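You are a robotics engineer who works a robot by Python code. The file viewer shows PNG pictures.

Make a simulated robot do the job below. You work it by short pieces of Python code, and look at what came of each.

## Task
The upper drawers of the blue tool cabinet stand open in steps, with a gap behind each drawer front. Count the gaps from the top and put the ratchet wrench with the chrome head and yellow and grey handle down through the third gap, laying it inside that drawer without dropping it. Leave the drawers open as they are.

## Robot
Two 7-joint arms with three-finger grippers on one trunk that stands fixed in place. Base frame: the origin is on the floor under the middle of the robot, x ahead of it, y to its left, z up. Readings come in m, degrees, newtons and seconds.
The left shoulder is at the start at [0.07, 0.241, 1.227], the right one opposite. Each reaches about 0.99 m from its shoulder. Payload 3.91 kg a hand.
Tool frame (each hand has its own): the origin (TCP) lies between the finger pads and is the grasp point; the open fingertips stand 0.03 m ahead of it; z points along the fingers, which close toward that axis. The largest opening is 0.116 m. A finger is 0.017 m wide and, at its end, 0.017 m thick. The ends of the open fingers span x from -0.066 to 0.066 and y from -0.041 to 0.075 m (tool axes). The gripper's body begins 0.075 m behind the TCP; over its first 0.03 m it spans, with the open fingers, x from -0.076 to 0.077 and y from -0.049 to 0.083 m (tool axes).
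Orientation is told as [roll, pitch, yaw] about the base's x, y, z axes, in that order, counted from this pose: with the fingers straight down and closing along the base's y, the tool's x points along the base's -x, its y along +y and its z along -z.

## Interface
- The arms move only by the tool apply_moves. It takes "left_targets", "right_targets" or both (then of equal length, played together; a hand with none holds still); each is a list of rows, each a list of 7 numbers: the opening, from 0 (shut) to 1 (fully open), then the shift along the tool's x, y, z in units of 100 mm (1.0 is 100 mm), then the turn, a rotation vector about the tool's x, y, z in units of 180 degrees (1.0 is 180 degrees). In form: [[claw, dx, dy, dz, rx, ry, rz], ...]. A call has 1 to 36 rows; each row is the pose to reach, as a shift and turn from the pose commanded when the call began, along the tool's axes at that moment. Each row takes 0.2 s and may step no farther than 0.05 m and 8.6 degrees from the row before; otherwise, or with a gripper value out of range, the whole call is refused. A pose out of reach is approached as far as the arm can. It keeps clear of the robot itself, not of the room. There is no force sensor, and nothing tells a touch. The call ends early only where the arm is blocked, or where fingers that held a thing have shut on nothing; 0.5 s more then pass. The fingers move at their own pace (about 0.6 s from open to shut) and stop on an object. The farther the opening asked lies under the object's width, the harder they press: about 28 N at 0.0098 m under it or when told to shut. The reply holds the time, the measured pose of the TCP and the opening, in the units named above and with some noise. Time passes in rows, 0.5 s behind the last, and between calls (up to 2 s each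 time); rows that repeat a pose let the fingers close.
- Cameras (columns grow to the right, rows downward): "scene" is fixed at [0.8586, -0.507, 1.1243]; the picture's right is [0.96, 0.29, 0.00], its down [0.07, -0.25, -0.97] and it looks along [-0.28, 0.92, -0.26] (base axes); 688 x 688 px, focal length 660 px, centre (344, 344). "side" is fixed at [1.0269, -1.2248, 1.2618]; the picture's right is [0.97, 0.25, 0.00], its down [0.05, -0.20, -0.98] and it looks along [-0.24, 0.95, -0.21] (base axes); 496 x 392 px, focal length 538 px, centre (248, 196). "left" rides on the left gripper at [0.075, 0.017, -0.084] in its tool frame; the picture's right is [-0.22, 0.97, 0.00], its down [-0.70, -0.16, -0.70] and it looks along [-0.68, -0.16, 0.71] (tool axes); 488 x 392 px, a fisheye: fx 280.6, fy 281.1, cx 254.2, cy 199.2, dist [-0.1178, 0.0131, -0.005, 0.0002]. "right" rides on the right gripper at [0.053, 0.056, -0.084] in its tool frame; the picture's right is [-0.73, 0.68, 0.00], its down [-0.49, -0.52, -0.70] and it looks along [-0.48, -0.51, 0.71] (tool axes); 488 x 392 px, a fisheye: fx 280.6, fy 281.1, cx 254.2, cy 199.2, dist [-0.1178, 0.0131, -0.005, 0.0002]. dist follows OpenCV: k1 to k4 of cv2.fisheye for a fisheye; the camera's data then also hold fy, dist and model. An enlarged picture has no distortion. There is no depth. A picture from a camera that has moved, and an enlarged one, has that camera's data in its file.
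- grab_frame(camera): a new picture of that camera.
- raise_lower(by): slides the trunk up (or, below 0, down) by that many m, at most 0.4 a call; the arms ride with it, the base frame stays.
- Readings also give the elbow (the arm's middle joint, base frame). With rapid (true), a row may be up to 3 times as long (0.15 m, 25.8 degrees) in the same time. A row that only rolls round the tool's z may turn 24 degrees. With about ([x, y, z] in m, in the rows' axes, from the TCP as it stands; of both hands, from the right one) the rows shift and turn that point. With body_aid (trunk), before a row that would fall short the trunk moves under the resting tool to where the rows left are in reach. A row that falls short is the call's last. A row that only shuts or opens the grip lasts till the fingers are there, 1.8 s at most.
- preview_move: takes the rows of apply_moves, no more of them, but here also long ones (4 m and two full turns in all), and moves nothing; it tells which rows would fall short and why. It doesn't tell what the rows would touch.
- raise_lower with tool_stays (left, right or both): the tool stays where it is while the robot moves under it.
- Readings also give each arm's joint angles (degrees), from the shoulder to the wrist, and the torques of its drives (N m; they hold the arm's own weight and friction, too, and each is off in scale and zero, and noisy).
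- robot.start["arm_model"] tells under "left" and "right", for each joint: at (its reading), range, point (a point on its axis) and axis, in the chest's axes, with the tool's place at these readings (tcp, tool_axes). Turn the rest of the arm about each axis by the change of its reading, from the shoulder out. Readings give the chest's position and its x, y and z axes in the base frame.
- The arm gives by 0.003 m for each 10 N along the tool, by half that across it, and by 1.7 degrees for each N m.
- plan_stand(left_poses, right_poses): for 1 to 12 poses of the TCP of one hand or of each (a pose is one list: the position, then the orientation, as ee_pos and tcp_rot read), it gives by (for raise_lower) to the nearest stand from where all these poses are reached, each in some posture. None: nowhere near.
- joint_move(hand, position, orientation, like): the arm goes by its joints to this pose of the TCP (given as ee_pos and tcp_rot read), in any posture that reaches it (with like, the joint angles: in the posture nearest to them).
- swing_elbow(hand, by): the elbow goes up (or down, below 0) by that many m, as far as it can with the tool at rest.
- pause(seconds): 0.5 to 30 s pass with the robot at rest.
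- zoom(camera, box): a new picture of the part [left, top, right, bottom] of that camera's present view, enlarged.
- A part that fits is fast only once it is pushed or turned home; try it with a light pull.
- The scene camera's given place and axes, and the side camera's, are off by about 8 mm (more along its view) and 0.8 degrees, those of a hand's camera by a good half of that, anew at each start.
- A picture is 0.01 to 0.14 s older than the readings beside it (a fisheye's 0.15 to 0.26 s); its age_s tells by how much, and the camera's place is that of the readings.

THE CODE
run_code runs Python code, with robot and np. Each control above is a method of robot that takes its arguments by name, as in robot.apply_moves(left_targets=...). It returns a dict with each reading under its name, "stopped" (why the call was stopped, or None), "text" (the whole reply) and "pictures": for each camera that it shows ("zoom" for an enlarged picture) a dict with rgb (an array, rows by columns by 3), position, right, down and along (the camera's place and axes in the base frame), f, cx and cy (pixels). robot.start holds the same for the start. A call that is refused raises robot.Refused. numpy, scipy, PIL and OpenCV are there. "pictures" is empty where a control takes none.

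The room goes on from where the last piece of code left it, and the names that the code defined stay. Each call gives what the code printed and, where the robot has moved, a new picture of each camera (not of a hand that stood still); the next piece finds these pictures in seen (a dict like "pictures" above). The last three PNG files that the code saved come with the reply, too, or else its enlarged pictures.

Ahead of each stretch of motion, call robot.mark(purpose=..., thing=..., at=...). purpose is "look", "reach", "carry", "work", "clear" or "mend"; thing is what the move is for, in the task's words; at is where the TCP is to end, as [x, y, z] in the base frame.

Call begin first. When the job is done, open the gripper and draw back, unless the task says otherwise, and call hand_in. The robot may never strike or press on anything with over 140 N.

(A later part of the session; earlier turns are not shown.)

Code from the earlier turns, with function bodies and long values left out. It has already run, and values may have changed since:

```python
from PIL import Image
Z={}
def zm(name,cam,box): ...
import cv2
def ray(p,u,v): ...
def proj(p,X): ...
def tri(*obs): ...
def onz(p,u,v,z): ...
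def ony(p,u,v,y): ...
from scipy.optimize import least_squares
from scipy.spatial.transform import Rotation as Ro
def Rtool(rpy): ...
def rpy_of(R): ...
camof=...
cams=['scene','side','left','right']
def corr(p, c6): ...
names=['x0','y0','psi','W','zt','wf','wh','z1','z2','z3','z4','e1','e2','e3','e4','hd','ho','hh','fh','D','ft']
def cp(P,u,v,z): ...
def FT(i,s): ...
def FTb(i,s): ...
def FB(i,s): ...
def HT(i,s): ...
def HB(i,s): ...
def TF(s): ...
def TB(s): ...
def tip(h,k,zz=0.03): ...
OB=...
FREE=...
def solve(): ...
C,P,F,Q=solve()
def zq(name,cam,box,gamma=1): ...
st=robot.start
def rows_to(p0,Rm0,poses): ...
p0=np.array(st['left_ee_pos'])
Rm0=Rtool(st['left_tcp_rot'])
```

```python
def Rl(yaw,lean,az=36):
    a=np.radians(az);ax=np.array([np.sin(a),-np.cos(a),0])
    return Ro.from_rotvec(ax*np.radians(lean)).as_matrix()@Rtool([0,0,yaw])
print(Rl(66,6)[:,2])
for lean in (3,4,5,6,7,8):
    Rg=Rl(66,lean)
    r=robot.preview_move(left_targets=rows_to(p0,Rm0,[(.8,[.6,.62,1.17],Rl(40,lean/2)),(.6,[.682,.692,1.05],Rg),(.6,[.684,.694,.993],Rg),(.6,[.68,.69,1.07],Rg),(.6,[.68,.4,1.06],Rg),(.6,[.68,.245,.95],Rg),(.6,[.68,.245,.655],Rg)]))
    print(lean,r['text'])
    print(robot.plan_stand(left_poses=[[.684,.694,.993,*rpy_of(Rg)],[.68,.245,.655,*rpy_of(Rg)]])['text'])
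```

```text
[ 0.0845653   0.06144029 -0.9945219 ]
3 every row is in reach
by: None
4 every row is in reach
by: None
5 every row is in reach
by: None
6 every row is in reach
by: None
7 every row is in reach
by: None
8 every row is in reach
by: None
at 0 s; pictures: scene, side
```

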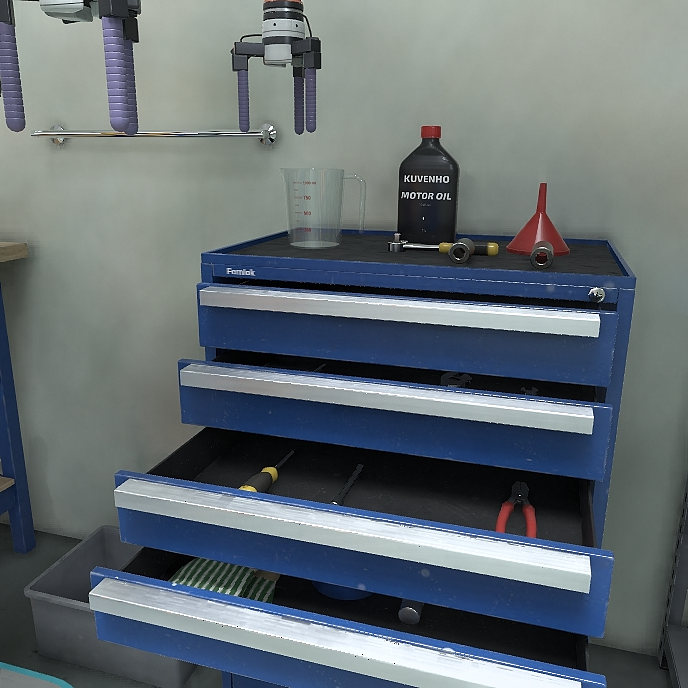

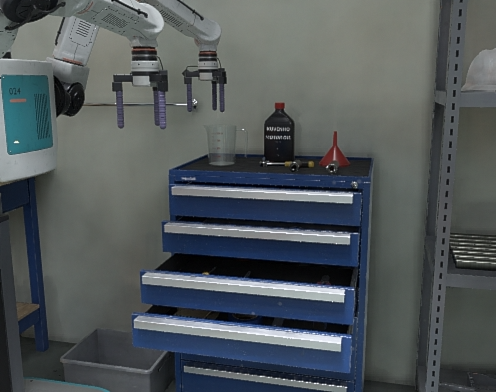

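```python
from scipy.spatial.transform import Slerp
from math import comb
def bez(Ps,n=400):
    Ps=np.array(Ps,float);k=len(Ps)-1;t=np.linspace(0,1,n)[:,None]
    return sum(comb(k,i)*t**i*(1-t)**(k-i)*Ps[i] for i in range(k+1))
def prof(n,a=.3):
    t=np.linspace(0,1,1001);v=np.minimum(1,np.minimum(t,1-t)/a);v=.15+.85*np.sin(v*np.pi/2);s=np.cumsum(v);s=(s-s[0])/(s[-1]-s[0])
    return np.interp(np.arange(1,n+1)/n,t,s)
def path(curve,n,Ra,Rb,ga,gb,rend=1.,gend=.7):
    L=np.r_[0,np.cumsum(np.linalg.norm(np.diff(curve,axis=0),axis=1))];sl=Slerp([0,1],Ro.from_matrix([Ra,Rb]));out=[]
    for s in prof(n):
        p=np.array([np.interp(s*L[-1],L,curve[:,i]) for i in range(3)])
        out.append((ga+(gb-ga)*min(1,s/gend),p,sl(min(1,s/rend)).as_matrix()))
    return out
def steps(poses,p,Rm):
    d=[];a=[]
    for g,q,Rq in poses:
        d.append(np.linalg.norm(q-p));a.append(np.degrees(Ro.from_matrix(Rm.T@Rq).magnitude()));p,Rm=q,Rq
    return round(max(d),4),round(max(a),2)
def fingers(g,p,Rm,zz=.0215):
    r=g*.058+.0085
    return [p+Rm@np.array(l) for l in [(r*.866,-r/2,zz),(0,r,zz),(-r*.866,-r/2,zz)]]
cmd=dict(p=p0.copy(),R=Rm0.copy(),g=1.)
def go(poses,**k):
    r=robot.apply_moves(left_targets=rows_to(cmd['p'],cmd['R'],poses),**k)
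    cmd.update(g=poses[-1][0],p=np.array(poses[-1][1]),R=poses[-1][2])
    print(r['text']);print('stopped',r['stopped'],'cmd',cmd['p'].round(4),rpy_of(cmd['R']).round(1))
    return r
Rg=Rl(66,5.5)
pg=np.array([.686,.694,.9925]);pre=pg-Rg[:,2]*.052
poses=path(bez([p0,[.56,.575,1.195],pre-Rg[:,2]*.11,pre]),13,Rm0,Rg,1,.63,rend=.93)
print(steps(poses,p0,Rm0))
jug=np.array([.434,.706])
for g,p,Rm in poses:
    f=fingers(g,p,Rm);print(p.round(3),'jug',round(min(np.linalg.norm(x[:2]-jug) for x in f),3),'handle',round(min(np.linalg.norm(x[:2]-[.535,.706]) for x in f),3))
pv=robot.preview_move(left_targets=rows_to(p0,Rm0,poses))['text'];print(pv)
if 'every row' in pv:
    robot.mark(purpose='reach',thing='ratchet wrench',at=pre.tolist())
    r=go(poses)
```

```text
(np.float64(0.033), np.float64(6.72))
[0.445 0.561 1.194] jug 0.079 handle 0.122
[0.465 0.565 1.193] jug 0.081 handle 0.109
[0.492 0.573 1.191] jug 0.086 handle 0.091
[0.522 0.585 1.187] jug 0.096 handle 0.072
[0.552 0.599 1.18 ] jug 0.11 handle 0.057
[0.579 0.614 1.171] jug 0.127 handle 0.05
[0.605 0.631 1.159] jug 0.146 handle 0.054
[0.629 0.648 1.143] jug 0.165 handle 0.067
[0.65  0.664 1.124] jug 0.182 handle 0.082
[0.666 0.678 1.1  ] jug 0.195 handle 0.095
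[0.677 0.686 1.075] jug 0.204 handle 0.103
[0.681 0.69  1.055] jug 0.207 handle 0.106
[0.682 0.691 1.044] jug 0.209 handle 0.108
every row is in reach
t: 3.8
left_ee_pos: [0.6817, 0.6902, 1.0465]
left_tcp_rot: [-2.6, -4.7, 66.2]
left_finger_gap: 0.0729
left_joint angles: [115.2, 24.1, -39.1, 41.6, 51.5, -83.0, 44.4]
left_joint torques: [27.47, -7.49, -2.98, -9.39, -0.11, 0.01, 0.06]
left_elbow: [0.3804, 0.4109, 1.3441]
right_ee_pos: [0.4306, 0.0664, 1.1795]
right_tcp_rot: [-0.2, 0.0, 0.0]
right_finger_gap: 0.116
right_joint angles: [127.0, 17.3, 80.2, 107.7, 94.1, 98.7, -125.3]
right_joint torques: [28.64, 5.12, 8.98, -6.2, 0.14, 0.02, 0.02]
right_elbow: [0.3659, -0.319, 1.4393]
left joints allow a turn about the tool's z of: [230.0, -130.0]
trunk travel left (down, up): [-0.764, 0.076]
chest position: [0.0054, 0.0022, 1.2262]
chest axes: [[1.0, 0.0, -0.0043], [0.0, 1.0, -0.0018], [0.0043, 0.0018, 1.0]]
stopped None cmd [0.682  0.6911 1.0443] [-2.8 -4.8 66.1]
at 4 s; pictures: scene, left, side
```

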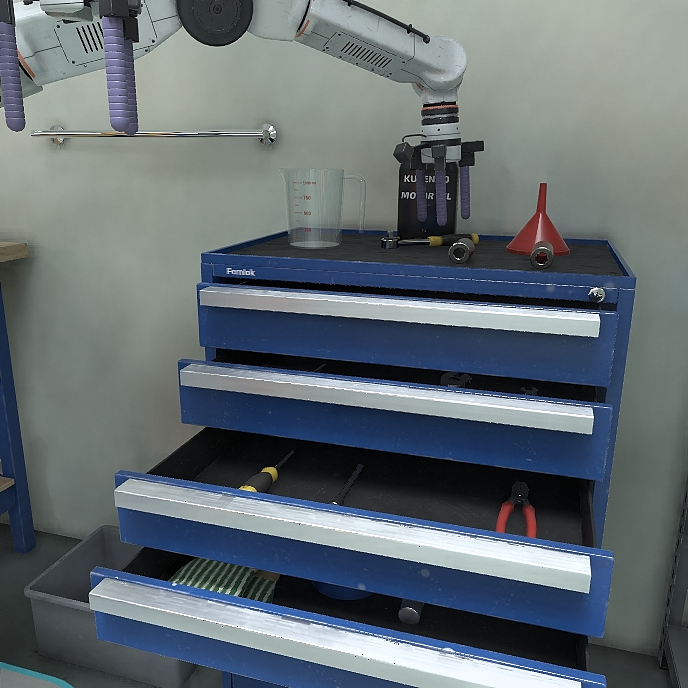

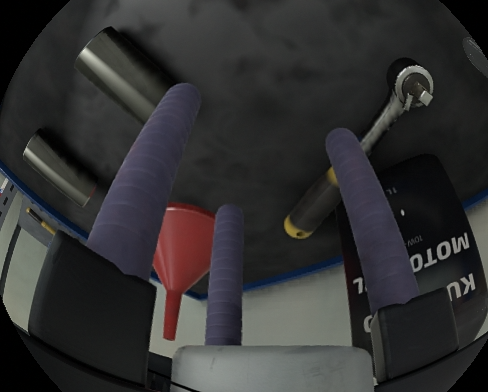

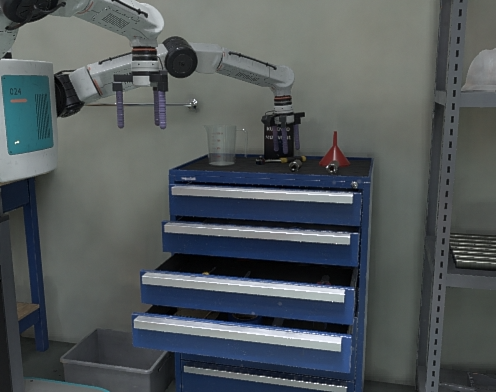

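```python
S1=dict(seen);r1=r
for c in S1: Z['1'+c]=S1[c];camof['1'+c]=c;Q['1'+c]=corr(S1[c],C[c])
zq('a1','scene',[370,170,500,290],.7);zq('b1','left',[270,130,380,250],.7);zq('c1','left',[340,40,470,180],.7)
```

```text
at 4 s; pictures: a1.png, b1.png, c1.png
```

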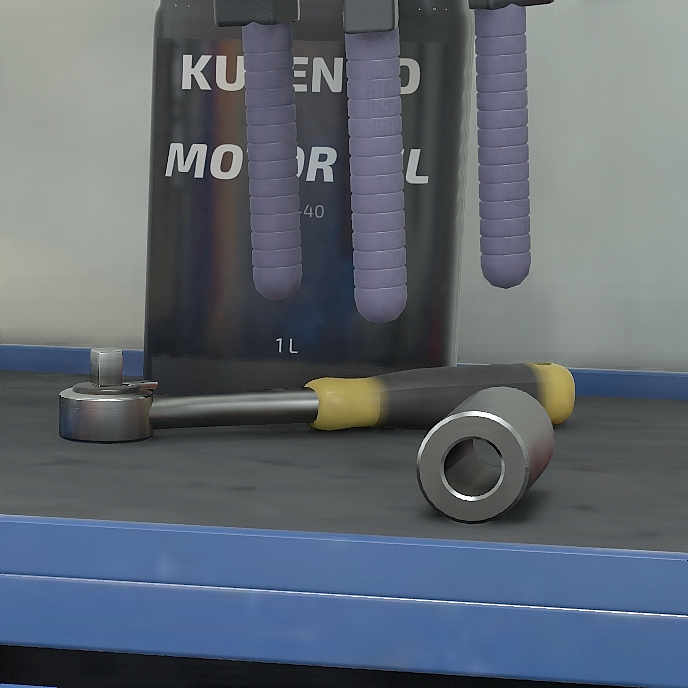

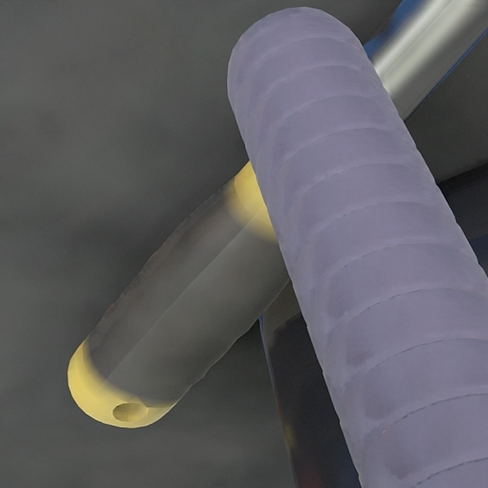

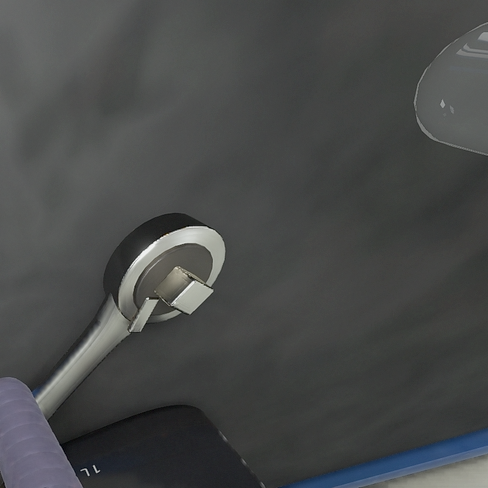

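```python
print('sq',tri((Q['a1'],106,350),(Q['c1'],193,297)))
print('hole',tri((Q['a1'],542,364),(Q['b1'],130,412)))
print('1L',tri((Q['a1'],287,346),(Q['c1'],89,471)))
print('drop',tri((Q['t'],220,191),(Q['1left'],402.5,212.5)))
for f in fingers(.0729/.116,np.array(r1['left_ee_pos']),Rtool(r1['left_tcp_rot']),.03): print(f.round(4),proj(Q['a1'],f).round(1))
for f in fingers(.0729/.116,np.array(r1['left_ee_pos']),Rtool(r1['left_tcp_rot'])): print(proj(Q['1left'],f).round(1),proj(Q['b1'],f).round(1))
print('sock',proj(Q['a1'],F['s1']),proj(Q['1left'],F['s1']),'funnel',proj(Q['1left'],F['funnel']))
zq('d1','scene',[370,30,510,200],.7);zq('e1','side',[235,55,335,175],.7);zq('f1','left',[320,140,488,392],.5)
```

```text
sq (array([0.579 , 0.7295, 0.9915]), [0.002, 0.002])
hole (array([0.7239, 0.817 , 0.985 ]), [0.0021, 0.0021])
1L (array([0.6304, 0.8052, 0.9881]), [0.0017, 0.0017])
drop (array([0.6275, 0.8046, 1.0116]), [0.0014, 0.0014])
[0.6888 0.6473 1.0145] [383.3 320.5]
[0.6429 0.7102 1.0146] [280.2 297.4]
[0.7201 0.7183 1.0208] [508.3 285.1]
[187.7  97.7] [-304.1 -115.8]
[347.6 143.5] [318.1  68.3]
[233.9 216.6] [-115.8  345.8]
sock [472.51004453 466.95029299] [96.37377553 42.09494803] funnel [170.00370739 336.50389494]
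at 4 s; pictures: d1.png, e1.png, f1.png
```

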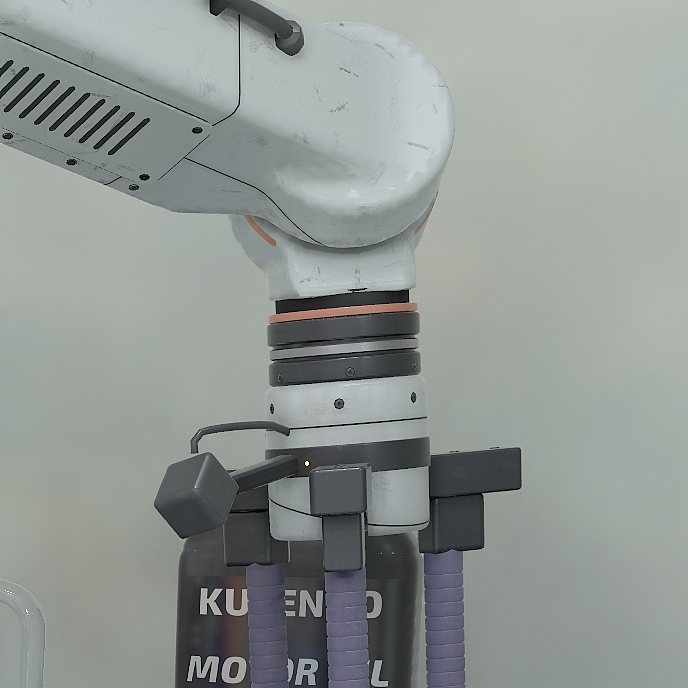

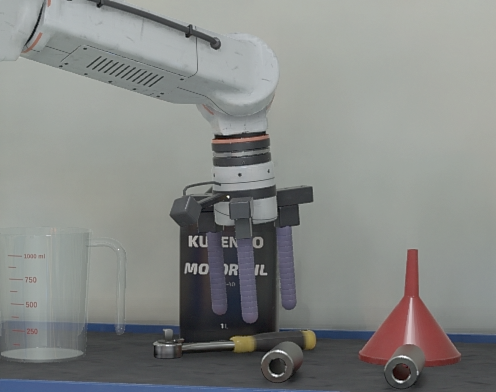

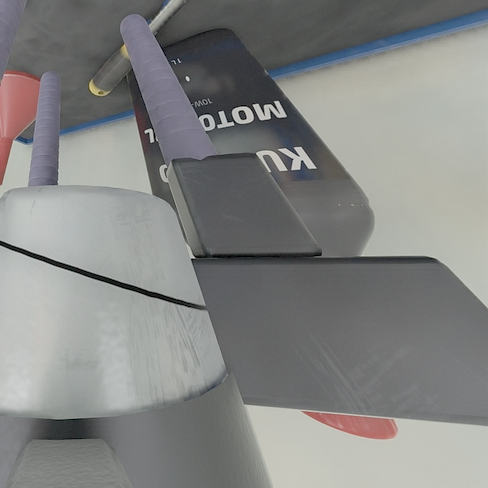

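```python
zq('g1','left',[60,15,220,135],.7);zq('h1','left',[150,190,260,350],.7);zq('i1','left',[440,20,488,100],.6)
for k in ['1left','b1','c1','g1','h1']: print(Z[k]['position'],Z[k]['along'],Z[k]['f'])
```

```text
[0.6313 0.623  1.1235] [ 0.4709  0.5992 -0.6475] 280.6
[0.6313 0.623  1.1235] [ 0.4709  0.5992 -0.6475] 1008.1
[0.6313 0.623  1.1235] [ 0.4709  0.5992 -0.6475] 386.5
[0.6313 0.623  1.1235] [ 0.4709  0.5992 -0.6475] 378.4
[0.6313 0.623  1.1235] [ 0.4709  0.5992 -0.6475] 684.5
at 4 s; pictures: g1.png, h1.png, i1.png
```

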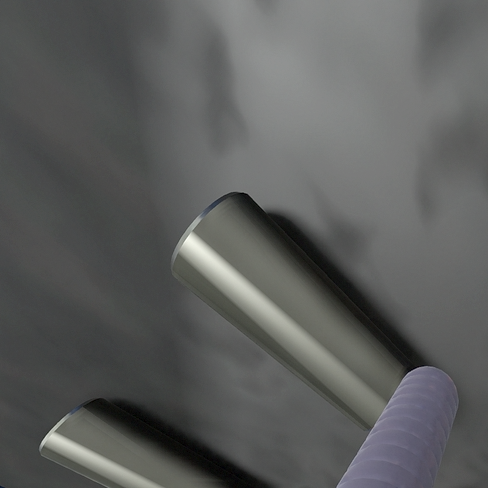

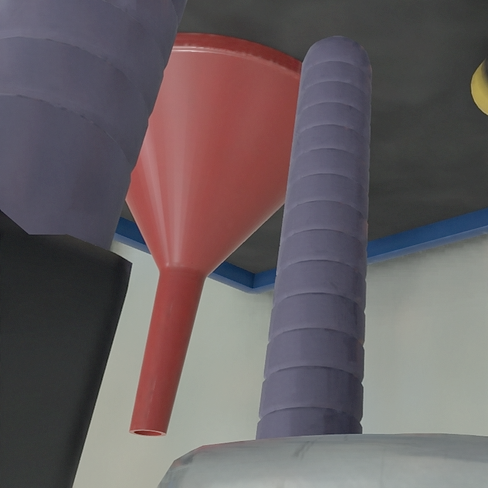

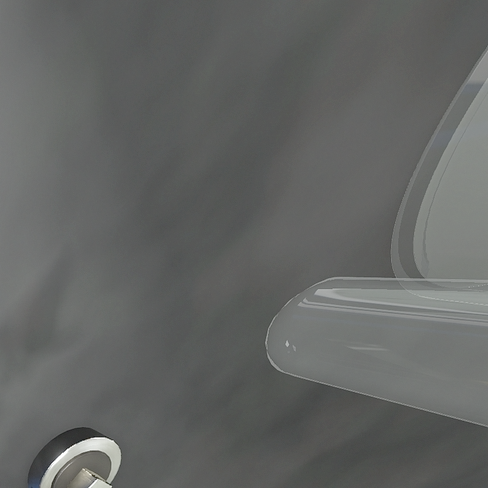

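```python
zq('j1','left',[350,90,470,210],.5);zq('k1','scene',[335,120,435,220],.7);zq('l1','scene',[372,215,452,265],.7)
```

```text
at 4 s; pictures: j1.png, k1.png, l1.png
```

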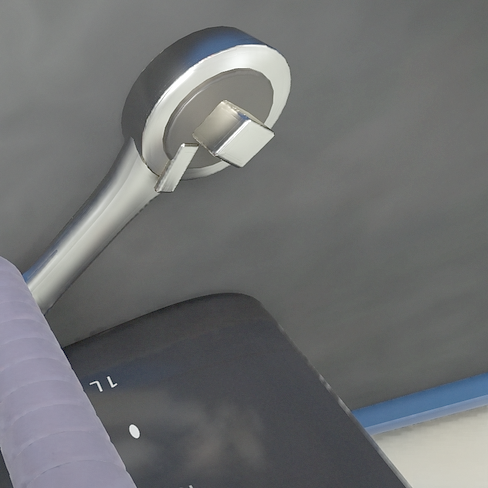

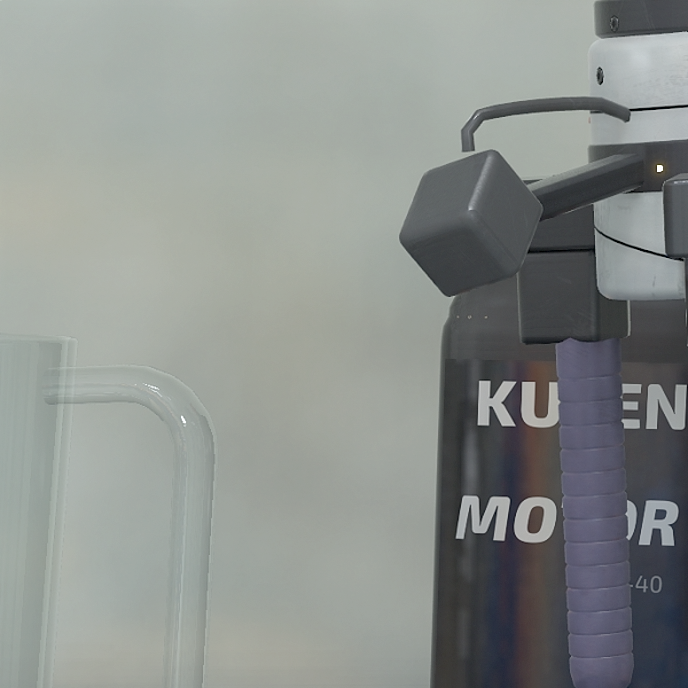

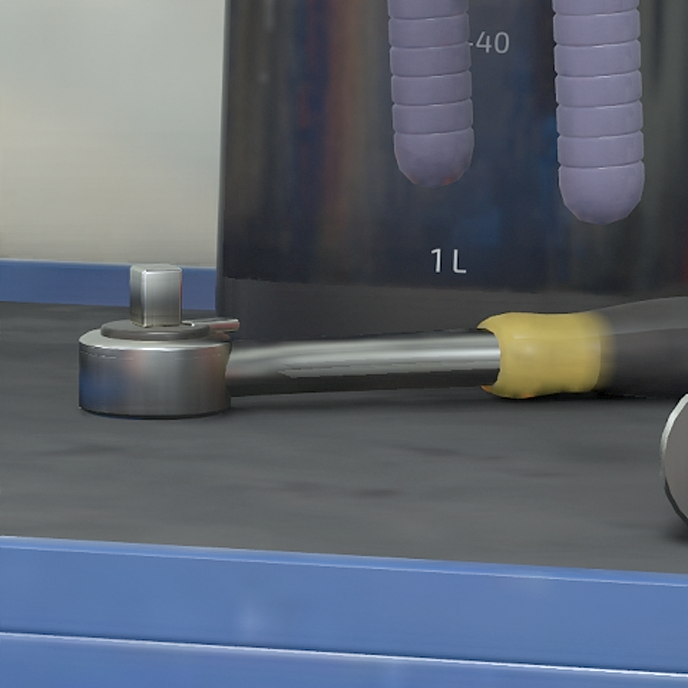

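```python
OB=[o for o in OB if not(o[0]=='g' and o[2]==283)]
station={k:0 for k in camof if camof[k]=='left'}
for k in ['1left','b1','c1','f1','g1','h1','i1','j1']: station[k]=1
ST={0:robot.start,1:r1}
# (picture, station, finger, zz, u, v)
FO=[('a1',1,0,.03,381,322),('a1',1,1,.03,277,301),('a1',1,2,.03,506,288),('b1',1,1,.0215,298,77),('h1',1,2,.0215,337,70),('g1',1,0,.0215,427,397),
('e1',1,0,.03,251,322),('e1',1,1,.03,219,316),('e1',1,2,.03,288,310),('Sleft',0,0,.0215,151,70),('Sleft',0,1,.0215,378,137),('Sleft',0,2,.0215,222,238)]
FREE['funnel']=[('z1',596,115),('z3',354,474),('f',373,57),('h1',148,432)]
FREE['sq2']=[('l1',156,266),('j1',246,144),('e1',167,329)]
FREE['hole2']=[('a1',542,364),('b1',130,412)]
FREE['drop']=[('t',220,191),('z3',437,175),('j1',134,431),('f',134,129)]
FREE['1L']=[('l1',449,261),('j1',103,384),('z3',413,153)]
FREE['jh']=[('v',483,480),('i1',305,335)]
def solve2():
    fk=list(FREE);ns=len(ST);n0=24+6*ns
    x0=np.r_[np.zeros(n0),[P[n] for n in names],np.concatenate([tri(*[(Z[a],u,v) for a,u,v in FREE[k]])[0] for k in fk])]
    def unpack(x):
        return {c:x[6*i:6*i+6] for i,c in enumerate(cams)},x[24:n0].reshape(-1,6),dict(zip(names,x[n0:n0+len(names)])),dict(zip(fk,x[n0+len(names):].reshape(-1,3)))
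    def mk(C,H):
        Q={}
        for k in camof:
            q=corr(Z[k],C[camof[k]])
            if k in station:
                h=H[station[k]];Rh=Ro.from_rotvec(h[3:]).as_matrix();o=np.array(ST[station[k]]['left_ee_pos'])
                q['position']=o+Rh@(q['position']-o)+h[:3]
                for a in('right','down','along'):q[a]=Rh@q[a]
            Q[k]=q
        return Q
    def res(x,verbose=False):
        C,H,P,F=unpack(x);Q=mk(C,H);r=[]
        def add(k,X,u,v,tag=''):
            e=proj(Q[k],X)-[u,v]; r.extend(e/1.5)
            if verbose and np.linalg.norm(e)>3: print(tag,k,u,v,e.round(1))
        for k,f,u,v in OB: add(k,f(P),u,v)
        for n in fk:
            for k,u,v in FREE[n]: add(k,F[n],u,v,n)
        for k,s,i,zz,u,v in FO:
            S=ST[s];add(k,fingers(S['left_finger_gap']/.116,np.array(S['left_ee_pos'])+H[s,:3],Ro.from_rotvec(H[s,3:]).as_matrix()@Rtool(S['left_tcp_rot']),zz)[i],u,v,'finger')
        for c in cams:
            s=1 if c in('scene','side') else .55
            r+=list(C[c][:3]/(np.array([.006,.006,.01])*s))+list(C[c][3:]/(np.radians(.6)*s))
        for h in H: r+=list(h[:3]/.0006)+list(h[3:]/np.radians(.1))
        return np.array(r)
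    s=least_squares(res,x0,loss='soft_l1',x_scale=0.01,max_nfev=40)
    res(s.x,True);C,H,P2,F=unpack(s.x);print('cost',s.cost)
    for c in cams: print(c,(C[c][:3]*1000).round(1),np.degrees(C[c][3:]).round(2))
    print((H[:,:3]*1000).round(1),np.degrees(H[:,3:]).round(2))
    print({n:round(float(P2[n]),4) for n in names});print({k:v.round(4) for k,v in F.items()})
    return C,P2,F,mk(C,H)
C,P,F,Q=solve2()
d=F['hole2']-F['sq2'];print('dir',np.degrees(np.arctan2(d[1],d[0])),np.linalg.norm(d[:2]))
print('bottle foot',[onz(Q['j1'],*uv,.961) for uv in [(65,347),(140,318),(200,297),(235,292),(255,299)]],onz(Q['b1'],260,318,.965))
print('jug handle',[ony(Q['k1'],*uv,F['jh'][1]) for uv in [(215,450),(195,393),(140,366),(77,338)]])
print('head bottom',ony(Q['l1'],155,417,F['sq2'][1]-.0165))
```

```text
sq2 l1 156 266 [4.  0.2]
jh v 483 480 [-6.8 -1.2]
finger Sleft 151 70 [-9.8  2.9]
finger Sleft 222 238 [-4.3  1.1]
cost 50.77295153439936
scene [ 7.6 -6.8 -2.2] [-0.94 -0.29 -0.59]
side [-1.1 -4.3  0.9] [-0.07  0.11  0.3 ]
left [ 2.3 -0.5 -5.4] [-0.18  0.25 -0.21]
right [-2.7 -1.3  1.1] [-0.01  0.11 -0.52]
[[-0.1 -0.2  0.5]
 [-0.5  0.  -0.8]] [[-0.03 -0.05  0.02]
 [-0.04  0.04  0.01]]
{'x0': 0.649, 'y0': 0.4857, 'psi': 0.0015, 'W': 0.3392, 'zt': 0.969, 'wf': 0.3157, 'wh': 0.2908, 'z1': 0.9296, 'z2': 0.8213, 'z3': 0.7134, 'z4': 0.6061, 'e1': 0.0617, 'e2': 0.1324, 'e3': 0.3082, 'e4': 0.3752, 'hd': 0.0348, 'ho': 0.0026, 'hh': 0.0225, 'fh': 0.1039, 'D': 0.4545, 'ft': 0.0139}
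{'sq': array([0.5994, 0.6929, 0.991 ]), 'funnel': array([0.8482, 0.7804, 1.0844]), 's1': array([0.7288, 0.583 , 0.9774]), 's2': array([0.8588, 0.5734, 0.9771]), 'sq2': array([0.5786, 0.729 , 0.9925]), 'hole2': array([0.723 , 0.8191, 0.9839]), 'drop': array([0.6262, 0.8057, 1.0112]), '1L': array([0.6289, 0.8059, 0.9877]), 'jh': array([0.5236, 0.7095, 0.9931])}
dir 31.95799736773799 0.17019296253432506
bottle foot [array([0.636 , 0.8084, 0.961 ]), array([0.6075, 0.8091, 0.961 ]), array([0.5872, 0.8107, 0.961 ]), array([0.5764, 0.8155, 0.961 ]), array([0.5708, 0.8235, 0.961 ])] [0.6878 0.8261 0.965 ]
jug handle [array([0.5344, 0.7095, 1.0765]), array([0.5285, 0.7095, 1.0913]), array([0.513 , 0.7095, 1.0981]), array([0.4952, 0.7095, 1.1052])]
head bottom [0.5822 0.7125 0.9615]
at 4 s; pictures: none, as the robot has not moved
```

```python
import itertools
def box(c,ax,h,n=5):
    return np.array([c+ax@(np.array(t)*h) for t in itertools.product(np.linspace(-1,1,n),repeat=3)])
def hand_pts(g):
    r=g*.058+.0085;out={}
    for i,a in enumerate(np.radians([-30,90,210])):
        ax=np.array([[np.cos(a),np.sin(a),0],[-np.sin(a),np.cos(a),0],[0,0,1]]).T
        out['rail%d'%i]=box(ax@[.056,0,-.1115],ax,np.array([.027,.012,.011]))
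        out['car%d'%i]=box(ax@[r+.004,0,-.088],ax,np.array([.0125,.009,.013]))
        out['fin%d'%i]=np.array([ax@[r+.0085*np.cos(t),.0085*np.sin(t),z] for t in np.linspace(0,6.28,12) for z in np.linspace(-.075,.0215,12)]+[ax@[r,0,.03]])
    ax=np.array([[-.22,.97,0],[-.7,-.16,-.7],[-.68,-.16,.71]]).T
    out['cam']=box(np.array([.075,.017,-.084])-ax[:,2]*.0145,ax,np.array([.013,.013,.013]))
    out['body']=np.array([[.038*np.cos(t),.038*np.sin(t),z] for t in np.linspace(0,6.28,24) for z in np.linspace(-.19,-.083,6)])
    return out
def overlay(k,p,Rm,g,name):
    im=np.ascontiguousarray((255*(Q[k]['rgb']/255.)**.7).astype('uint8'))
    for n,pts in hand_pts(g).items():
        if n[:3] in('rai','car','cam'): pts=pts.reshape(5,5,5,3)[::4,::4,::4].reshape(-1,3)
        else: continue
        for x in pts:
            u,v=proj(Q[k],p+Rm@x);cv2.circle(im,(int(u),int(v)),2,(255,0,0) if n=='cam' else (255,255,0),-1)
    Image.fromarray(im).save(name)
overlay('d1',np.array(r1['left_ee_pos']),Rtool(r1['left_tcp_rot']),.63,'ov.png')
head=np.array([.5783,.729]);an=np.radians(31.7);ax=np.array([np.cos(an),np.sin(an)]);lat=np.array([-ax[1],ax[0]])
yaw=33;Rg=Rtool([0,0,yaw]);pg=np.r_[head+ax*.052-.042*Rg[:2,1],.9917];print(pg)
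def clear(g,p,Rm):
    X=np.vstack([v for v in hand_pts(g).values()])@Rm.T+p
    b=(.806-X[(X[:,0]>.565)&(X[:,0]<.695),1]).min()
    jh=np.array([[.528,.7095,z] for z in np.linspace(.99,1.08,20)]+[[.524,.7095,1.088],[.513,.7095,1.093]])
    j=np.linalg.norm(X[:,None]-jh[None],axis=2).min()-.0065
    return round(b,4),round(j,4)
off=np.array([-.0005,-.0007,.0014])
pre2=pg+[0,0,.021]
poses=path(bez([cmd['p'],[.66,.708,1.044],pre2-off+[0,0,.022],pre2-off]),7,cmd['R'],Rg,.63,1,rend=.97,gend=.8)
print(steps(poses,cmd['p'],cmd['R']))
for g,p,Rm in poses+[(1,pg-off,Rg)]: print((p+off).round(4),clear(g,p+off,Rm),fingers(g,p+off,Rm,.03)[1].round(3))
print(robot.preview_move(left_targets=rows_to(cmd['p'],cmd['R'],poses+[(1,pg-off,Rg)]))['text'])
print(robot.grab_frame(camera='left')['text'])
```

```text
[0.64541702 0.72110036 0.9917    ]
(np.float64(0.0114), np.float64(6.05))
[0.6774 0.6935 1.0455] (np.float64(0.0694), np.float64(0.079)) [0.637 0.716 1.014]
[0.6695 0.6999 1.0443] (np.float64(0.0557), np.float64(0.078)) [0.628 0.728 1.013]
[0.6611 0.7069 1.0413] (np.float64(0.0411), np.float64(0.0733)) [0.618 0.742 1.01 ]
[0.6536 0.7135 1.0358] (np.float64(0.0279), np.float64(0.0551)) [0.611 0.756 1.005]
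[0.6481 0.7186 1.0274] (np.float64(0.017), np.float64(0.0386)) [0.607 0.769 0.997]
[0.6457 0.7208 1.0178] (np.float64(0.0102), np.float64(0.0265)) [0.608 0.776 0.988]
[0.6454 0.7211 1.0127] (np.float64(0.0088), np.float64(0.0222)) [0.609 0.777 0.983]
[0.6454 0.7211 0.9917] (np.float64(0.0088), np.float64(0.0132)) [0.609 0.777 0.962]
every row is in reach
taken
at 4 s; pictures: scene, side, ov.png
```

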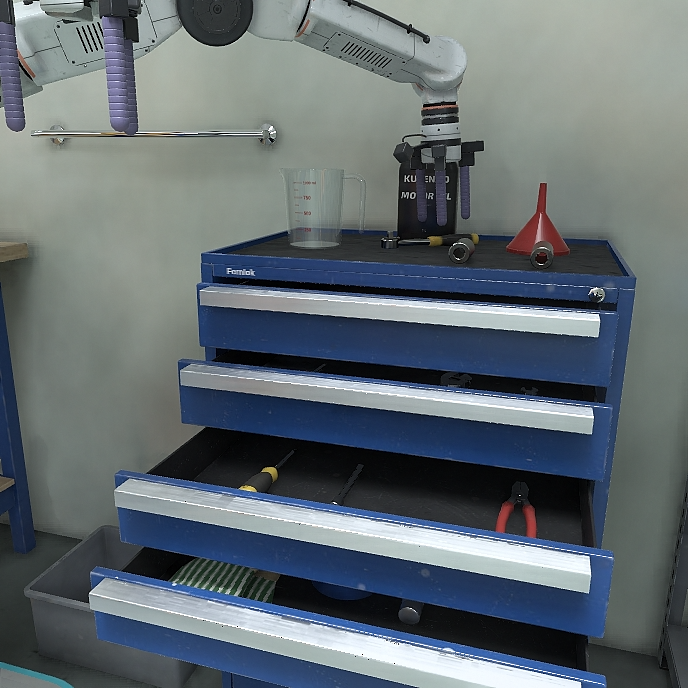

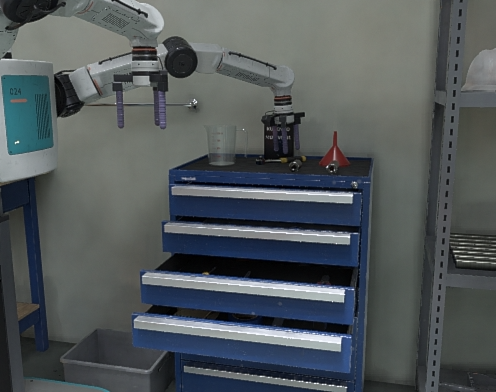

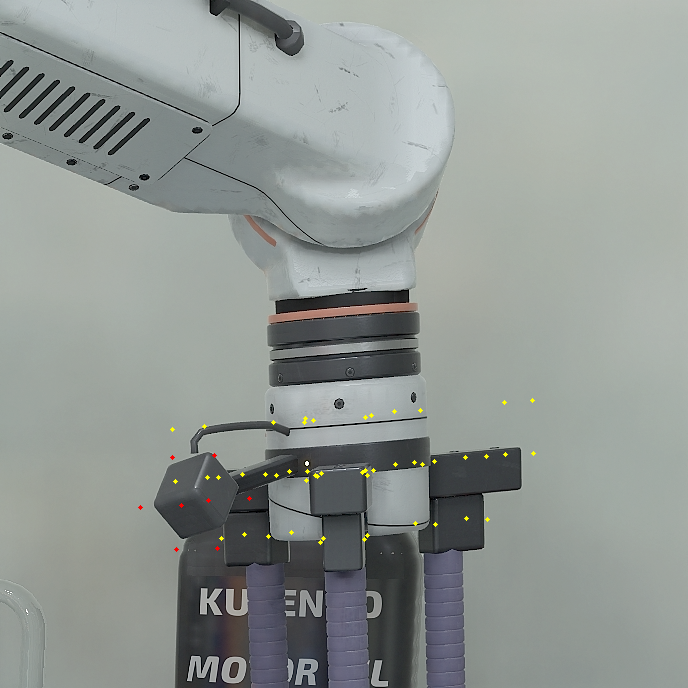

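```python
robot.mark(purpose='reach',thing='ratchet wrench',at=pg.tolist())
r2=go(poses)
```

```text
t: 5.4
left_ee_pos: [0.6465, 0.721, 1.0138]
left_tcp_rot: [-0.2, 0.0, 32.9]
left_finger_gap: 0.1134
left_joint angles: [110.9, 31.0, -34.9, 35.3, 50.0, -89.5, 12.6]
left_joint torques: [26.99, -7.18, -2.61, -9.31, -0.12, -0.08, 0.04]
left_elbow: [0.3683, 0.4465, 1.3136]
right_ee_pos: [0.4309, 0.0664, 1.1794]
right_tcp_rot: [-0.2, 0.1, 0.0]
right_finger_gap: 0.116
right_joint angles: [126.9, 17.3, 80.2, 107.8, 94.0, 98.7, -125.3]
right_joint torques: [29.58, 5.35, 8.67, -6.36, 0.0, 0.12, 0.08]
right_elbow: [0.3656, -0.3228, 1.4399]
left joints allow a turn about the tool's z of: [190.0, -160.0]
trunk travel left (down, up): [-0.764, 0.076]
chest position: [0.0056, 0.0025, 1.2267]
chest axes: [[1.0, 0.0, -0.0044], [0.0, 1.0, -0.0021], [0.0044, 0.0021, 1.0]]
stopped None cmd [0.6459 0.7218 1.0113] [ 0.  0. 33.]
at 5 s; pictures: scene, left, side
```

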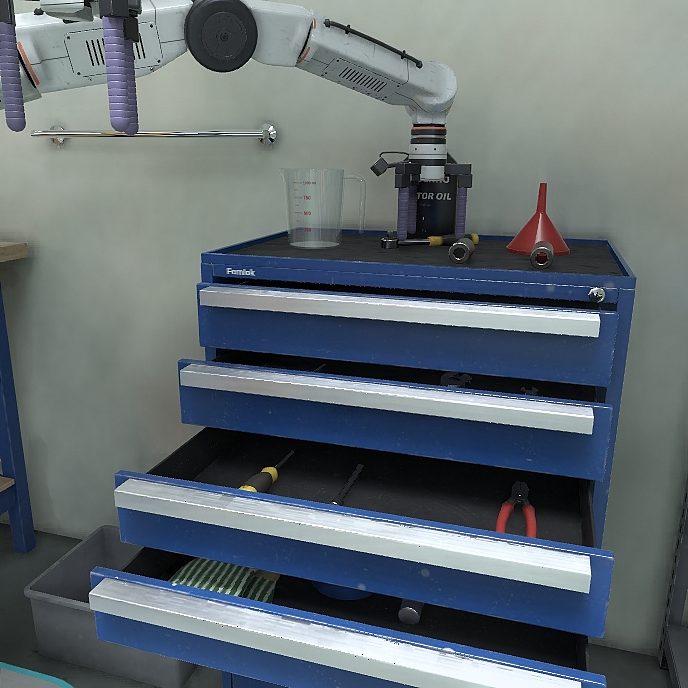

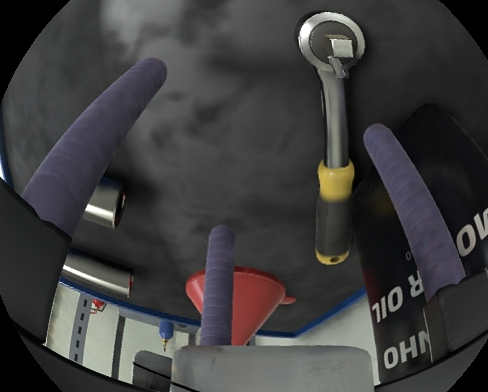

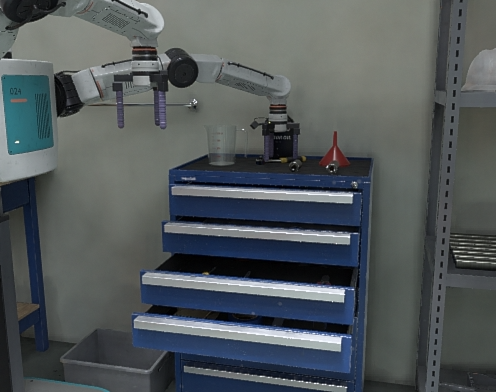

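```python
ST[2]=r2
zq('a2','scene',[372,175,487,290],.7);zq('b2','left',[290,8,380,110],.8);zq('c2','left',[295,105,410,270],.7)
station['b2']=2;station['c2']=2
for f in fingers(r2['left_finger_gap']/.116,np.array(r2['left_ee_pos']),Rtool(r2['left_tcp_rot']),.03): print(f.round(4),proj(Q['a2'],f).round(1))
print(proj(Q['b2'],F['sq2']),proj(Q['c2'],F['hole2']))
```

```text
[0.6169 0.6629 0.9839] [184.3 391.7]
[0.6111 0.7757 0.9836] [240.8 351.5]
[0.7117 0.7242 0.9839] [529.2 382.3]
[182.92097132 245.00992373] [159.62341312 441.75620467]
at 5 s; pictures: a2.png, b2.png, c2.png
```

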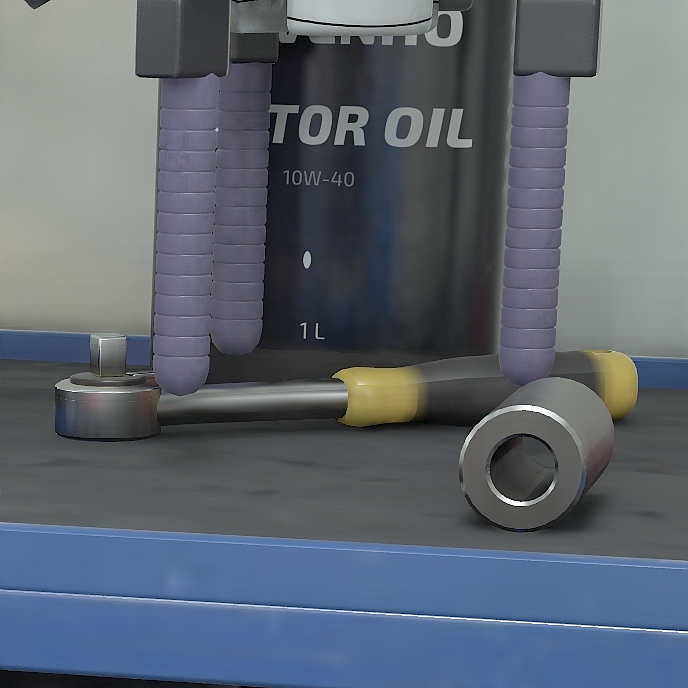

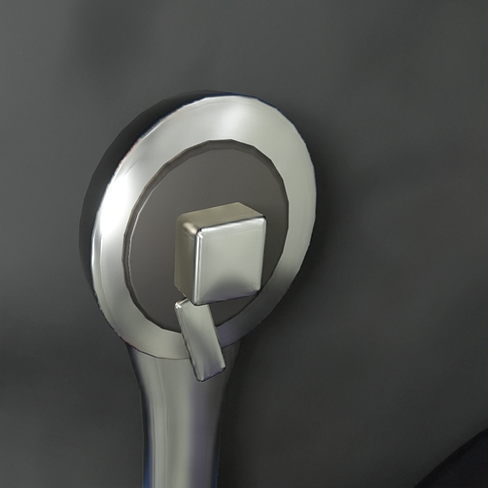

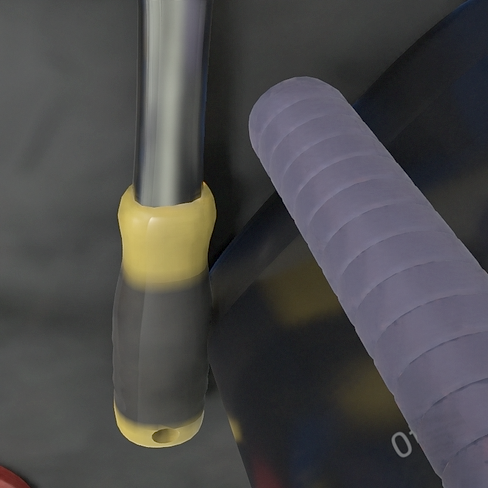

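```python
FREE['sq2']+=[('b2',230,261)];FREE['hole2']+=[('c2',165,436)]
FO+=[('a2',2,0,.03,180,395),('a2',2,1,.03,236,355),('a2',2,2,.03,526,386),('c2',2,1,.0215,298,124)]
C,P,F,Q=solve2()
d=F['hole2']-F['sq2'];print('dir',np.degrees(np.arctan2(d[1],d[0])),np.linalg.norm(d[:2]))
head=F['sq2'][:2];ax=d[:2]/np.linalg.norm(d[:2]);lat=np.array([-ax[1],ax[0]])
def onpl(p,u,v,l=0):
    o,dd=ray(p,u,v);t=(l-(o[:2]-head)@lat)/(dd[:2]@lat);X=o+t*dd;return round((X[:2]-head)@ax,4),round(X[2],4)
print('head bottom',ony(Q['l1'],155,417,F['sq2'][1]-.0155),'socket bottom',ony(Q['a2'],521,531,F['s1'][1]))
print('shaft',onpl(Q['a2'],270,381),onpl(Q['a2'],270,420),'collar',onpl(Q['a2'],340,397),onpl(Q['a2'],365,427),onpl(Q['a2'],365,367))
print('tips',ony(Q['a2'],180,395,.663),ony(Q['a2'],236,355,.7757),ony(Q['a2'],526,386,.7242))
for uv in [(137,100),(205,100),(118,212),(216,212)]:
    X=onz(Q['c2'],*uv,.9705);print(uv,((X[:2]-head)@ax).round(4),((X[:2]-head)@lat).round(4))
X=onz(Q['c2'],298,124,.9915);print('finger',X,((X[:2]-head)@ax).round(4),((X[:2]-head)@lat).round(4))
```

```text
sq2 j1 246 144 [7.8 3.2]
hole2 b1 130 412 [-0.3 -4.9]
hole2 c2 165 436 [1.1 7.9]
jh v 483 480 [-6.5 -1.2]
finger Sleft 151 70 [-9.7  2.8]
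finger Sleft 222 238 [-4.  1.]
cost 68.52028169134584
scene [ 7.3 -6.7 -2.2] [-0.92 -0.26 -0.59]
side [-1.5 -4.   0.9] [-0.06  0.12  0.29]
left [ 2.  -0.4 -5.4] [-0.2   0.29 -0.12]
right [-2.6 -1.4  0.9] [ 0.01  0.11 -0.5 ]
[[-0.2 -0.1  0.5]
 [-0.3  0.5 -0.6]
 [-0.4 -3.4 -0.3]] [[-0.03 -0.03  0.03]
 [-0.07  0.07 -0.05]
 [ 0.02 -0.03  0.06]]
{'x0': 0.6491, 'y0': 0.486, 'psi': 0.0012, 'W': 0.3392, 'zt': 0.9692, 'wf': 0.3158, 'wh': 0.2908, 'z1': 0.9297, 'z2': 0.8213, 'z3': 0.7133, 'z4': 0.6059, 'e1': 0.0616, 'e2': 0.1321, 'e3': 0.308, 'e4': 0.3749, 'hd': 0.0348, 'ho': 0.0026, 'hh': 0.0225, 'fh': 0.1039, 'D': 0.4552, 'ft': 0.0139}
{'sq': array([0.5996, 0.693 , 0.9912]), 'funnel': array([0.8484, 0.7804, 1.0846]), 's1': array([0.729 , 0.5831, 0.9776]), 's2': array([0.859 , 0.5734, 0.9773]), 'sq2': array([0.5776, 0.7321, 0.9922]), 'hole2': array([0.7229, 0.8181, 0.984 ]), 'drop': array([0.6265, 0.8061, 1.0115]), '1L': array([0.6292, 0.8063, 0.988 ]), 'jh': array([0.5237, 0.7105, 0.9932])}
dir 30.63816104310155 0.16880818929521205
head bottom [0.5815 0.7166 0.9612] socket bottom [0.7296 0.5831 0.9604]
shaft (np.float64(0.0544), np.float64(0.9766)) (np.float64(0.0549), np.float64(0.9641)) collar (np.float64(0.0786), np.float64(0.971)) (np.float64(0.0877), np.float64(0.9611)) (np.float64(0.0868), np.float64(0.9805))
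tips [0.6158 0.663  0.9831] [0.6099 0.7757 0.9826] [0.711  0.7242 0.983 ]
(137, 100) 0.0514 -0.0071
(205, 100) 0.054 0.0073
(118, 212) 0.0817 -0.0115
(216, 212) 0.086 0.0122
finger [0.6104 0.7727 0.9915] 0.0489 0.0182
at 5 s; pictures: none, as the robot has not moved
```

```python
zq('l2','scene',[372,215,452,265],.7)
def shift(A,B,b,m=14):
    g=lambda I:cv2.cvtColor(I['rgb'],cv2.COLOR_RGB2GRAY)
    T=g(A)[b[1]:b[3],b[0]:b[2]];S=g(B)[b[1]-m:b[3]+m,b[0]-m:b[2]+m]
    R=cv2.matchTemplate(S,T,cv2.TM_CCOEFF_NORMED);_,mx,_,l=cv2.minMaxLoc(R);return l[0]-m,l[1]-m,round(mx,3)
print('head',shift(Z['l1'],Z['l2'],[70,255,215,425]),'1L',shift(Z['l1'],Z['l2'],[420,240,480,285]),'collar',shift(Z['l1'],Z['l2'],[460,300,640,410]))
zq('d2','left',[170,215,310,350],.7);station['d2']=2
zq('e2','left',[110,40,190,110],.7);station['e2']=2
for k in ['b2','c2','d2']: print({a:b for a,b in Z[k].items() if a!='rgb'})
for s,k in [(0,'Sleft'),(1,'b1'),(2,'b2')]:
    Rm=Rtool(ST[s]['left_tcp_rot']);print(Rm.T@(Z[k]['position']-ST[s]['left_ee_pos']),Rm.T@Z[k]['along'])
```

```text
head (0, 0, 0.992) 1L (0, 0, 0.997) collar (0, 0, 0.994)
{'position': array([0.575 , 0.6945, 1.0965]), 'right': array([-0.3417,  0.9398, -0.0027]), 'down': array([0.6698, 0.2456, 0.7008]), 'along': array([ 0.6592,  0.2377, -0.7134]), 'f': 694.5, 'cx': -40.7, 'cy': 720.9, 'age_s': 0.237}
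{'position': array([0.575 , 0.6945, 1.0965]), 'right': array([-0.3417,  0.9398, -0.0027]), 'down': array([0.6698, 0.2456, 0.7008]), 'along': array([ 0.6592,  0.2377, -0.7134]), 'f': 669.5, 'cx': -39.4, 'cy': 282.1, 'age_s': 0.237}
{'position': array([0.575 , 0.6945, 1.0965]), 'right': array([-0.3417,  0.9398, -0.0027]), 'down': array([0.6698, 0.2456, 0.7008]), 'along': array([ 0.6592,  0.2377, -0.7134]), 'f': 808.4, 'cx': 296.9, 'cy': -44.4, 'age_s': 0.237}
[ 0.0738      0.01814641 -0.08386846] [-0.6815     -0.15824715  0.71442489]
[ 0.07523957  0.01519083 -0.08422141] [-0.6827356  -0.15683764  0.71366501]
[ 0.07442694  0.01629827 -0.0827574 ] [-0.68258998 -0.15599176  0.71394886]
at 5 s; pictures: l2.png, d2.png, e2.png
```

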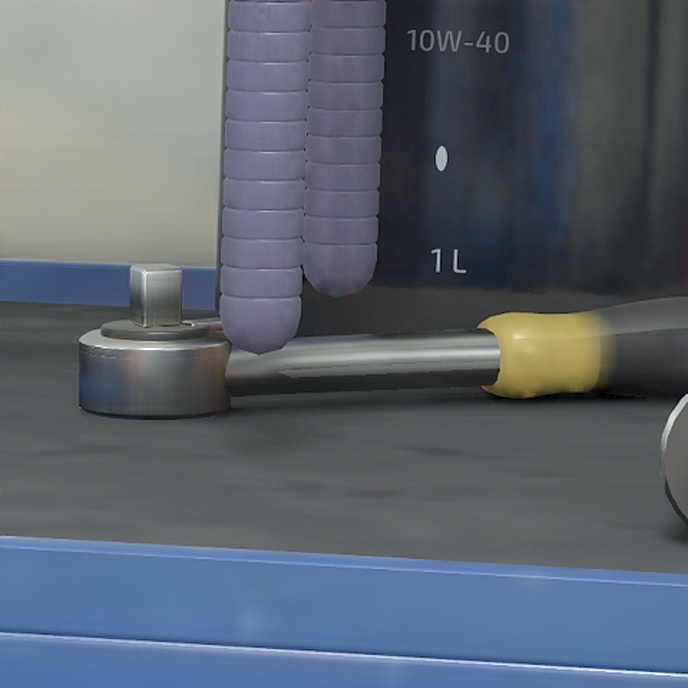

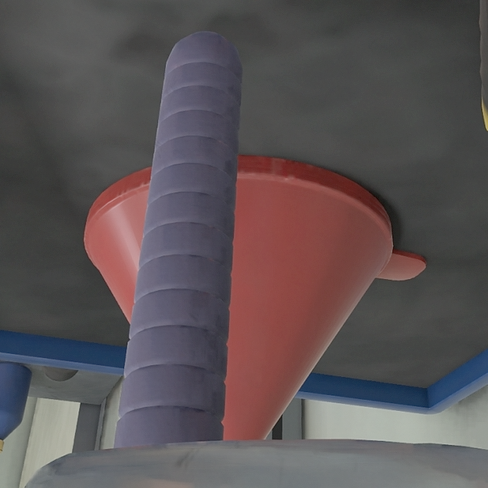

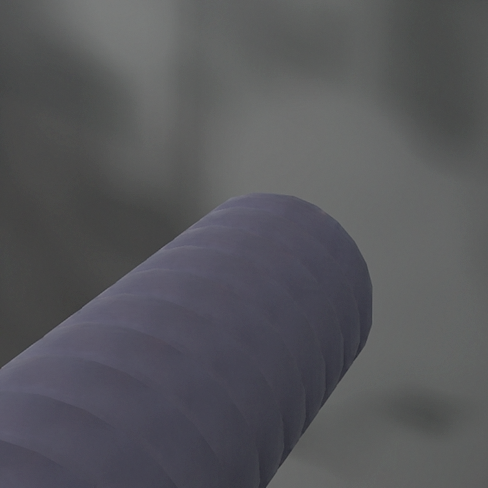

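```python
def sph(k,pts,dist):
    D=np.array([ray(Z[k],*p)[1] for p in pts]);ha=np.arcsin(.0085/dist)
    f=lambda uv:np.arccos(np.clip(D@ray(Z[k],*uv)[1],-1,1))-ha
    s=least_squares(f,np.mean(pts,axis=0),diff_step=1e-3);return s.x.round(1),(s.fun*dist*1000).round(2)
camt=np.array([.075,.017,-.084]);fl=fingers(.1134/.116,np.zeros(3),np.eye(3))
e0=sph('e2',[(265,193),(320,209),(356,245),(372,290),(370,325),(232,199)],np.linalg.norm(fl[0]-camt)+.004)
e1=sph('c2',[(249,122),(262,93),(298,76),(333,87),(254,150)],np.linalg.norm(fl[1]-camt)+.004)
e2=sph('d2',[(166,66),(180,40),(205,31),(230,43),(242,70)],np.linalg.norm(fl[2]-camt)+.004)
print(e0,e1,e2)
FO=[o for o in FO if o[0] not in('Sleft','c2')]+[('e2',2,0,.0215,*e0[0]),('c2',2,1,.0215,*e1[0]),('d2',2,2,.0215,*e2[0])]
# tie TCP to the camera's reported place, so both share one error
for s,k in [(0,'Sleft'),(1,'b1'),(2,'b2')]:
    S=dict(ST[s]);S['left_ee_pos']=Z[k]['position']-Rtool(S['left_tcp_rot'])@camt;ST[s]=S;print(S['left_ee_pos'].round(4))
C,P,F,Q=solve2()
d=F['hole2']-F['sq2'];print('dir',np.degrees(np.arctan2(d[1],d[0])),np.linalg.norm(d[:2]))
head=F['sq2'][:2];ax=d[:2]/np.linalg.norm(d[:2]);lat=np.array([-ax[1],ax[0]])
print('head bottom',ony(Q['l1'],155,417,F['sq2'][1]-.0155),'socket bottom',ony(Q['a2'],521,531,F['s1'][1]))
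print('shaft',onpl(Q['a2'],270,381),onpl(Q['a2'],270,420))
print('tips',tri((Q['a2'],180,366),(Q['e2'],*e0[0])),tri((Q['a2'],237,329),(Q['c2'],*e1[0])),tri((Q['a2'],527,358),(Q['d2'],*e2[0])))
for uv in [(137,100),(205,100),(118,212),(216,212)]:
    X=onz(Q['c2'],*uv,.9705);print(uv,((X[:2]-head)@ax).round(4),((X[:2]-head)@lat).round(4))
X=onz(Q['c2'],*e1[0],.9915);print('finger',X,((X[:2]-head)@ax).round(4),((X[:2]-head)@lat).round(4))
```

```text
(array([283.3, 292.1]), array([-0.11,  0.1 ,  0.14, -0.04, -0.19, -0.12])) (array([297.2, 124.1]), array([-0.21,  0.13,  0.08, -0.25, -0.06])) (array([203.7,  70.9]), array([-0.28,  0.  ,  0.18, -0.2 , -0.14]))
[0.4354 0.561  1.1939]
[0.6832 0.6892 1.0468]
[0.6474 0.7207 1.0126]
 i 77 270 [ 3.  -0.7]
sq2 j1 246 144 [9.  3.6]
hole2 b1 130 412 [-0.2 -4.7]
hole2 c2 165 436 [0.9 5.5]
jh v 483 480 [-6.3 -1.2]
cost 56.70290718932782
scene [ 8.  -6.5 -3.6] [-0.94 -0.27 -0.59]
side [-0.8 -4.3 -1.5] [-0.08  0.11  0.29]
left [ 0.4 -0.7 -5.2] [-0.28  0.31 -0.04]
right [-2.9 -1.2  1.6] [-0.01  0.12 -0.48]
[[-0.   0.   0.3]
 [-1.   0.5 -1.1]
 [-0.6 -3.   0.3]] [[-0.03 -0.02  0.05]
 [-0.06  0.06 -0.05]
 [ 0.02 -0.03  0.05]]
{'x0': 0.6497, 'y0': 0.4851, 'psi': 0.0015, 'W': 0.3396, 'zt': 0.969, 'wf': 0.3161, 'wh': 0.2911, 'z1': 0.9294, 'z2': 0.8209, 'z3': 0.7128, 'z4': 0.6053, 'e1': 0.0613, 'e2': 0.1319, 'e3': 0.3078, 'e4': 0.3749, 'hd': 0.0348, 'ho': 0.0026, 'hh': 0.0225, 'fh': 0.104, 'D': 0.4545, 'ft': 0.0139}
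{'sq': array([0.6003, 0.6919, 0.9909]), 'funnel': array([0.8492, 0.7794, 1.0843]), 's1': array([0.7298, 0.5818, 0.9774]), 's2': array([0.8598, 0.5721, 0.9771]), 'sq2': array([0.5781, 0.7314, 0.9919]), 'hole2': array([0.7236, 0.8174, 0.9836]), 'drop': array([0.6272, 0.8051, 1.0112]), '1L': array([0.6298, 0.8054, 0.9876]), 'jh': array([0.5245, 0.7096, 0.9929])}
dir 30.574375088727106 0.16903532739301783
head bottom [0.5821 0.7159 0.9608] socket bottom [0.7305 0.5818 0.9601]
shaft (np.float64(0.0546), np.float64(0.9762)) (np.float64(0.0551), np.float64(0.9637))
tips (array([0.6169, 0.6597, 0.9918]), [0.0002, 0.0002]) (array([0.6112, 0.7723, 0.9911]), [0.0001, 0.0001]) (array([0.7119, 0.7209, 0.9915]), [0.0001, 0.0001])
(137, 100) 0.0515 -0.0072
(205, 100) 0.0542 0.0072
(118, 212) 0.082 -0.0117
(216, 212) 0.0863 0.0121
finger [0.6111 0.772  0.9915] 0.0491 0.0181
at 5 s; pictures: none, as the robot has not moved
```

```python
pc=cmd['p'].copy();dl=np.r_[lat*.0015+ax*.001,0];pe=pc+dl+[0,0,-.0215]
poses=[(1,pc+dl+[0,0,-.009],Rg),(1,pc+dl+[0,0,-.018],Rg),(1,pe,Rg)]+[(g,pe,Rg) for g in(.88,.72,.56,.42,.29,0)]
robot.mark(purpose='reach',thing='ratchet wrench',at=(pe+off).tolist())
r3=go(poses)
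zq('a3','scene',[372,175,487,290],.7);zq('b3','left',[170,90,340,290],.7)
```

```text
t: 9.2
left_ee_pos: [0.6464, 0.7228, 0.9909]
left_tcp_rot: [-0.2, 0.1, 33.2]
left_finger_gap: 0.0247
left_joint angles: [108.5, 31.6, -33.9, 34.3, 50.0, -88.2, 12.2]
left_joint torques: [26.77, -5.8, -2.12, -10.13, -0.14, -0.17, 0.06]
left_elbow: [0.3666, 0.4523, 1.2988]
right_ee_pos: [0.4308, 0.0664, 1.1794]
right_tcp_rot: [-0.2, 0.0, 0.0]
right_finger_gap: 0.116
right_joint angles: [126.9, 17.3, 80.2, 107.8, 94.0, 98.7, -125.3]
right_joint torques: [29.24, 3.89, 8.3, -6.62, 0.09, 0.12, 0.06]
right_elbow: [0.3656, -0.3228, 1.4399]
left joints allow a turn about the tool's z of: [190.0, -160.0]
trunk travel left (down, up): [-0.764, 0.076]
chest position: [0.0055, 0.0025, 1.2267]
chest axes: [[1.0, -0.0001, -0.0043], [0.0001, 1.0, -0.0021], [0.0043, 0.0021, 1.0]]
stopped None cmd [0.646  0.7236 0.9898] [ 0.  0. 33.]
at 9 s; pictures: scene, left, side, a3.png, b3.png
```

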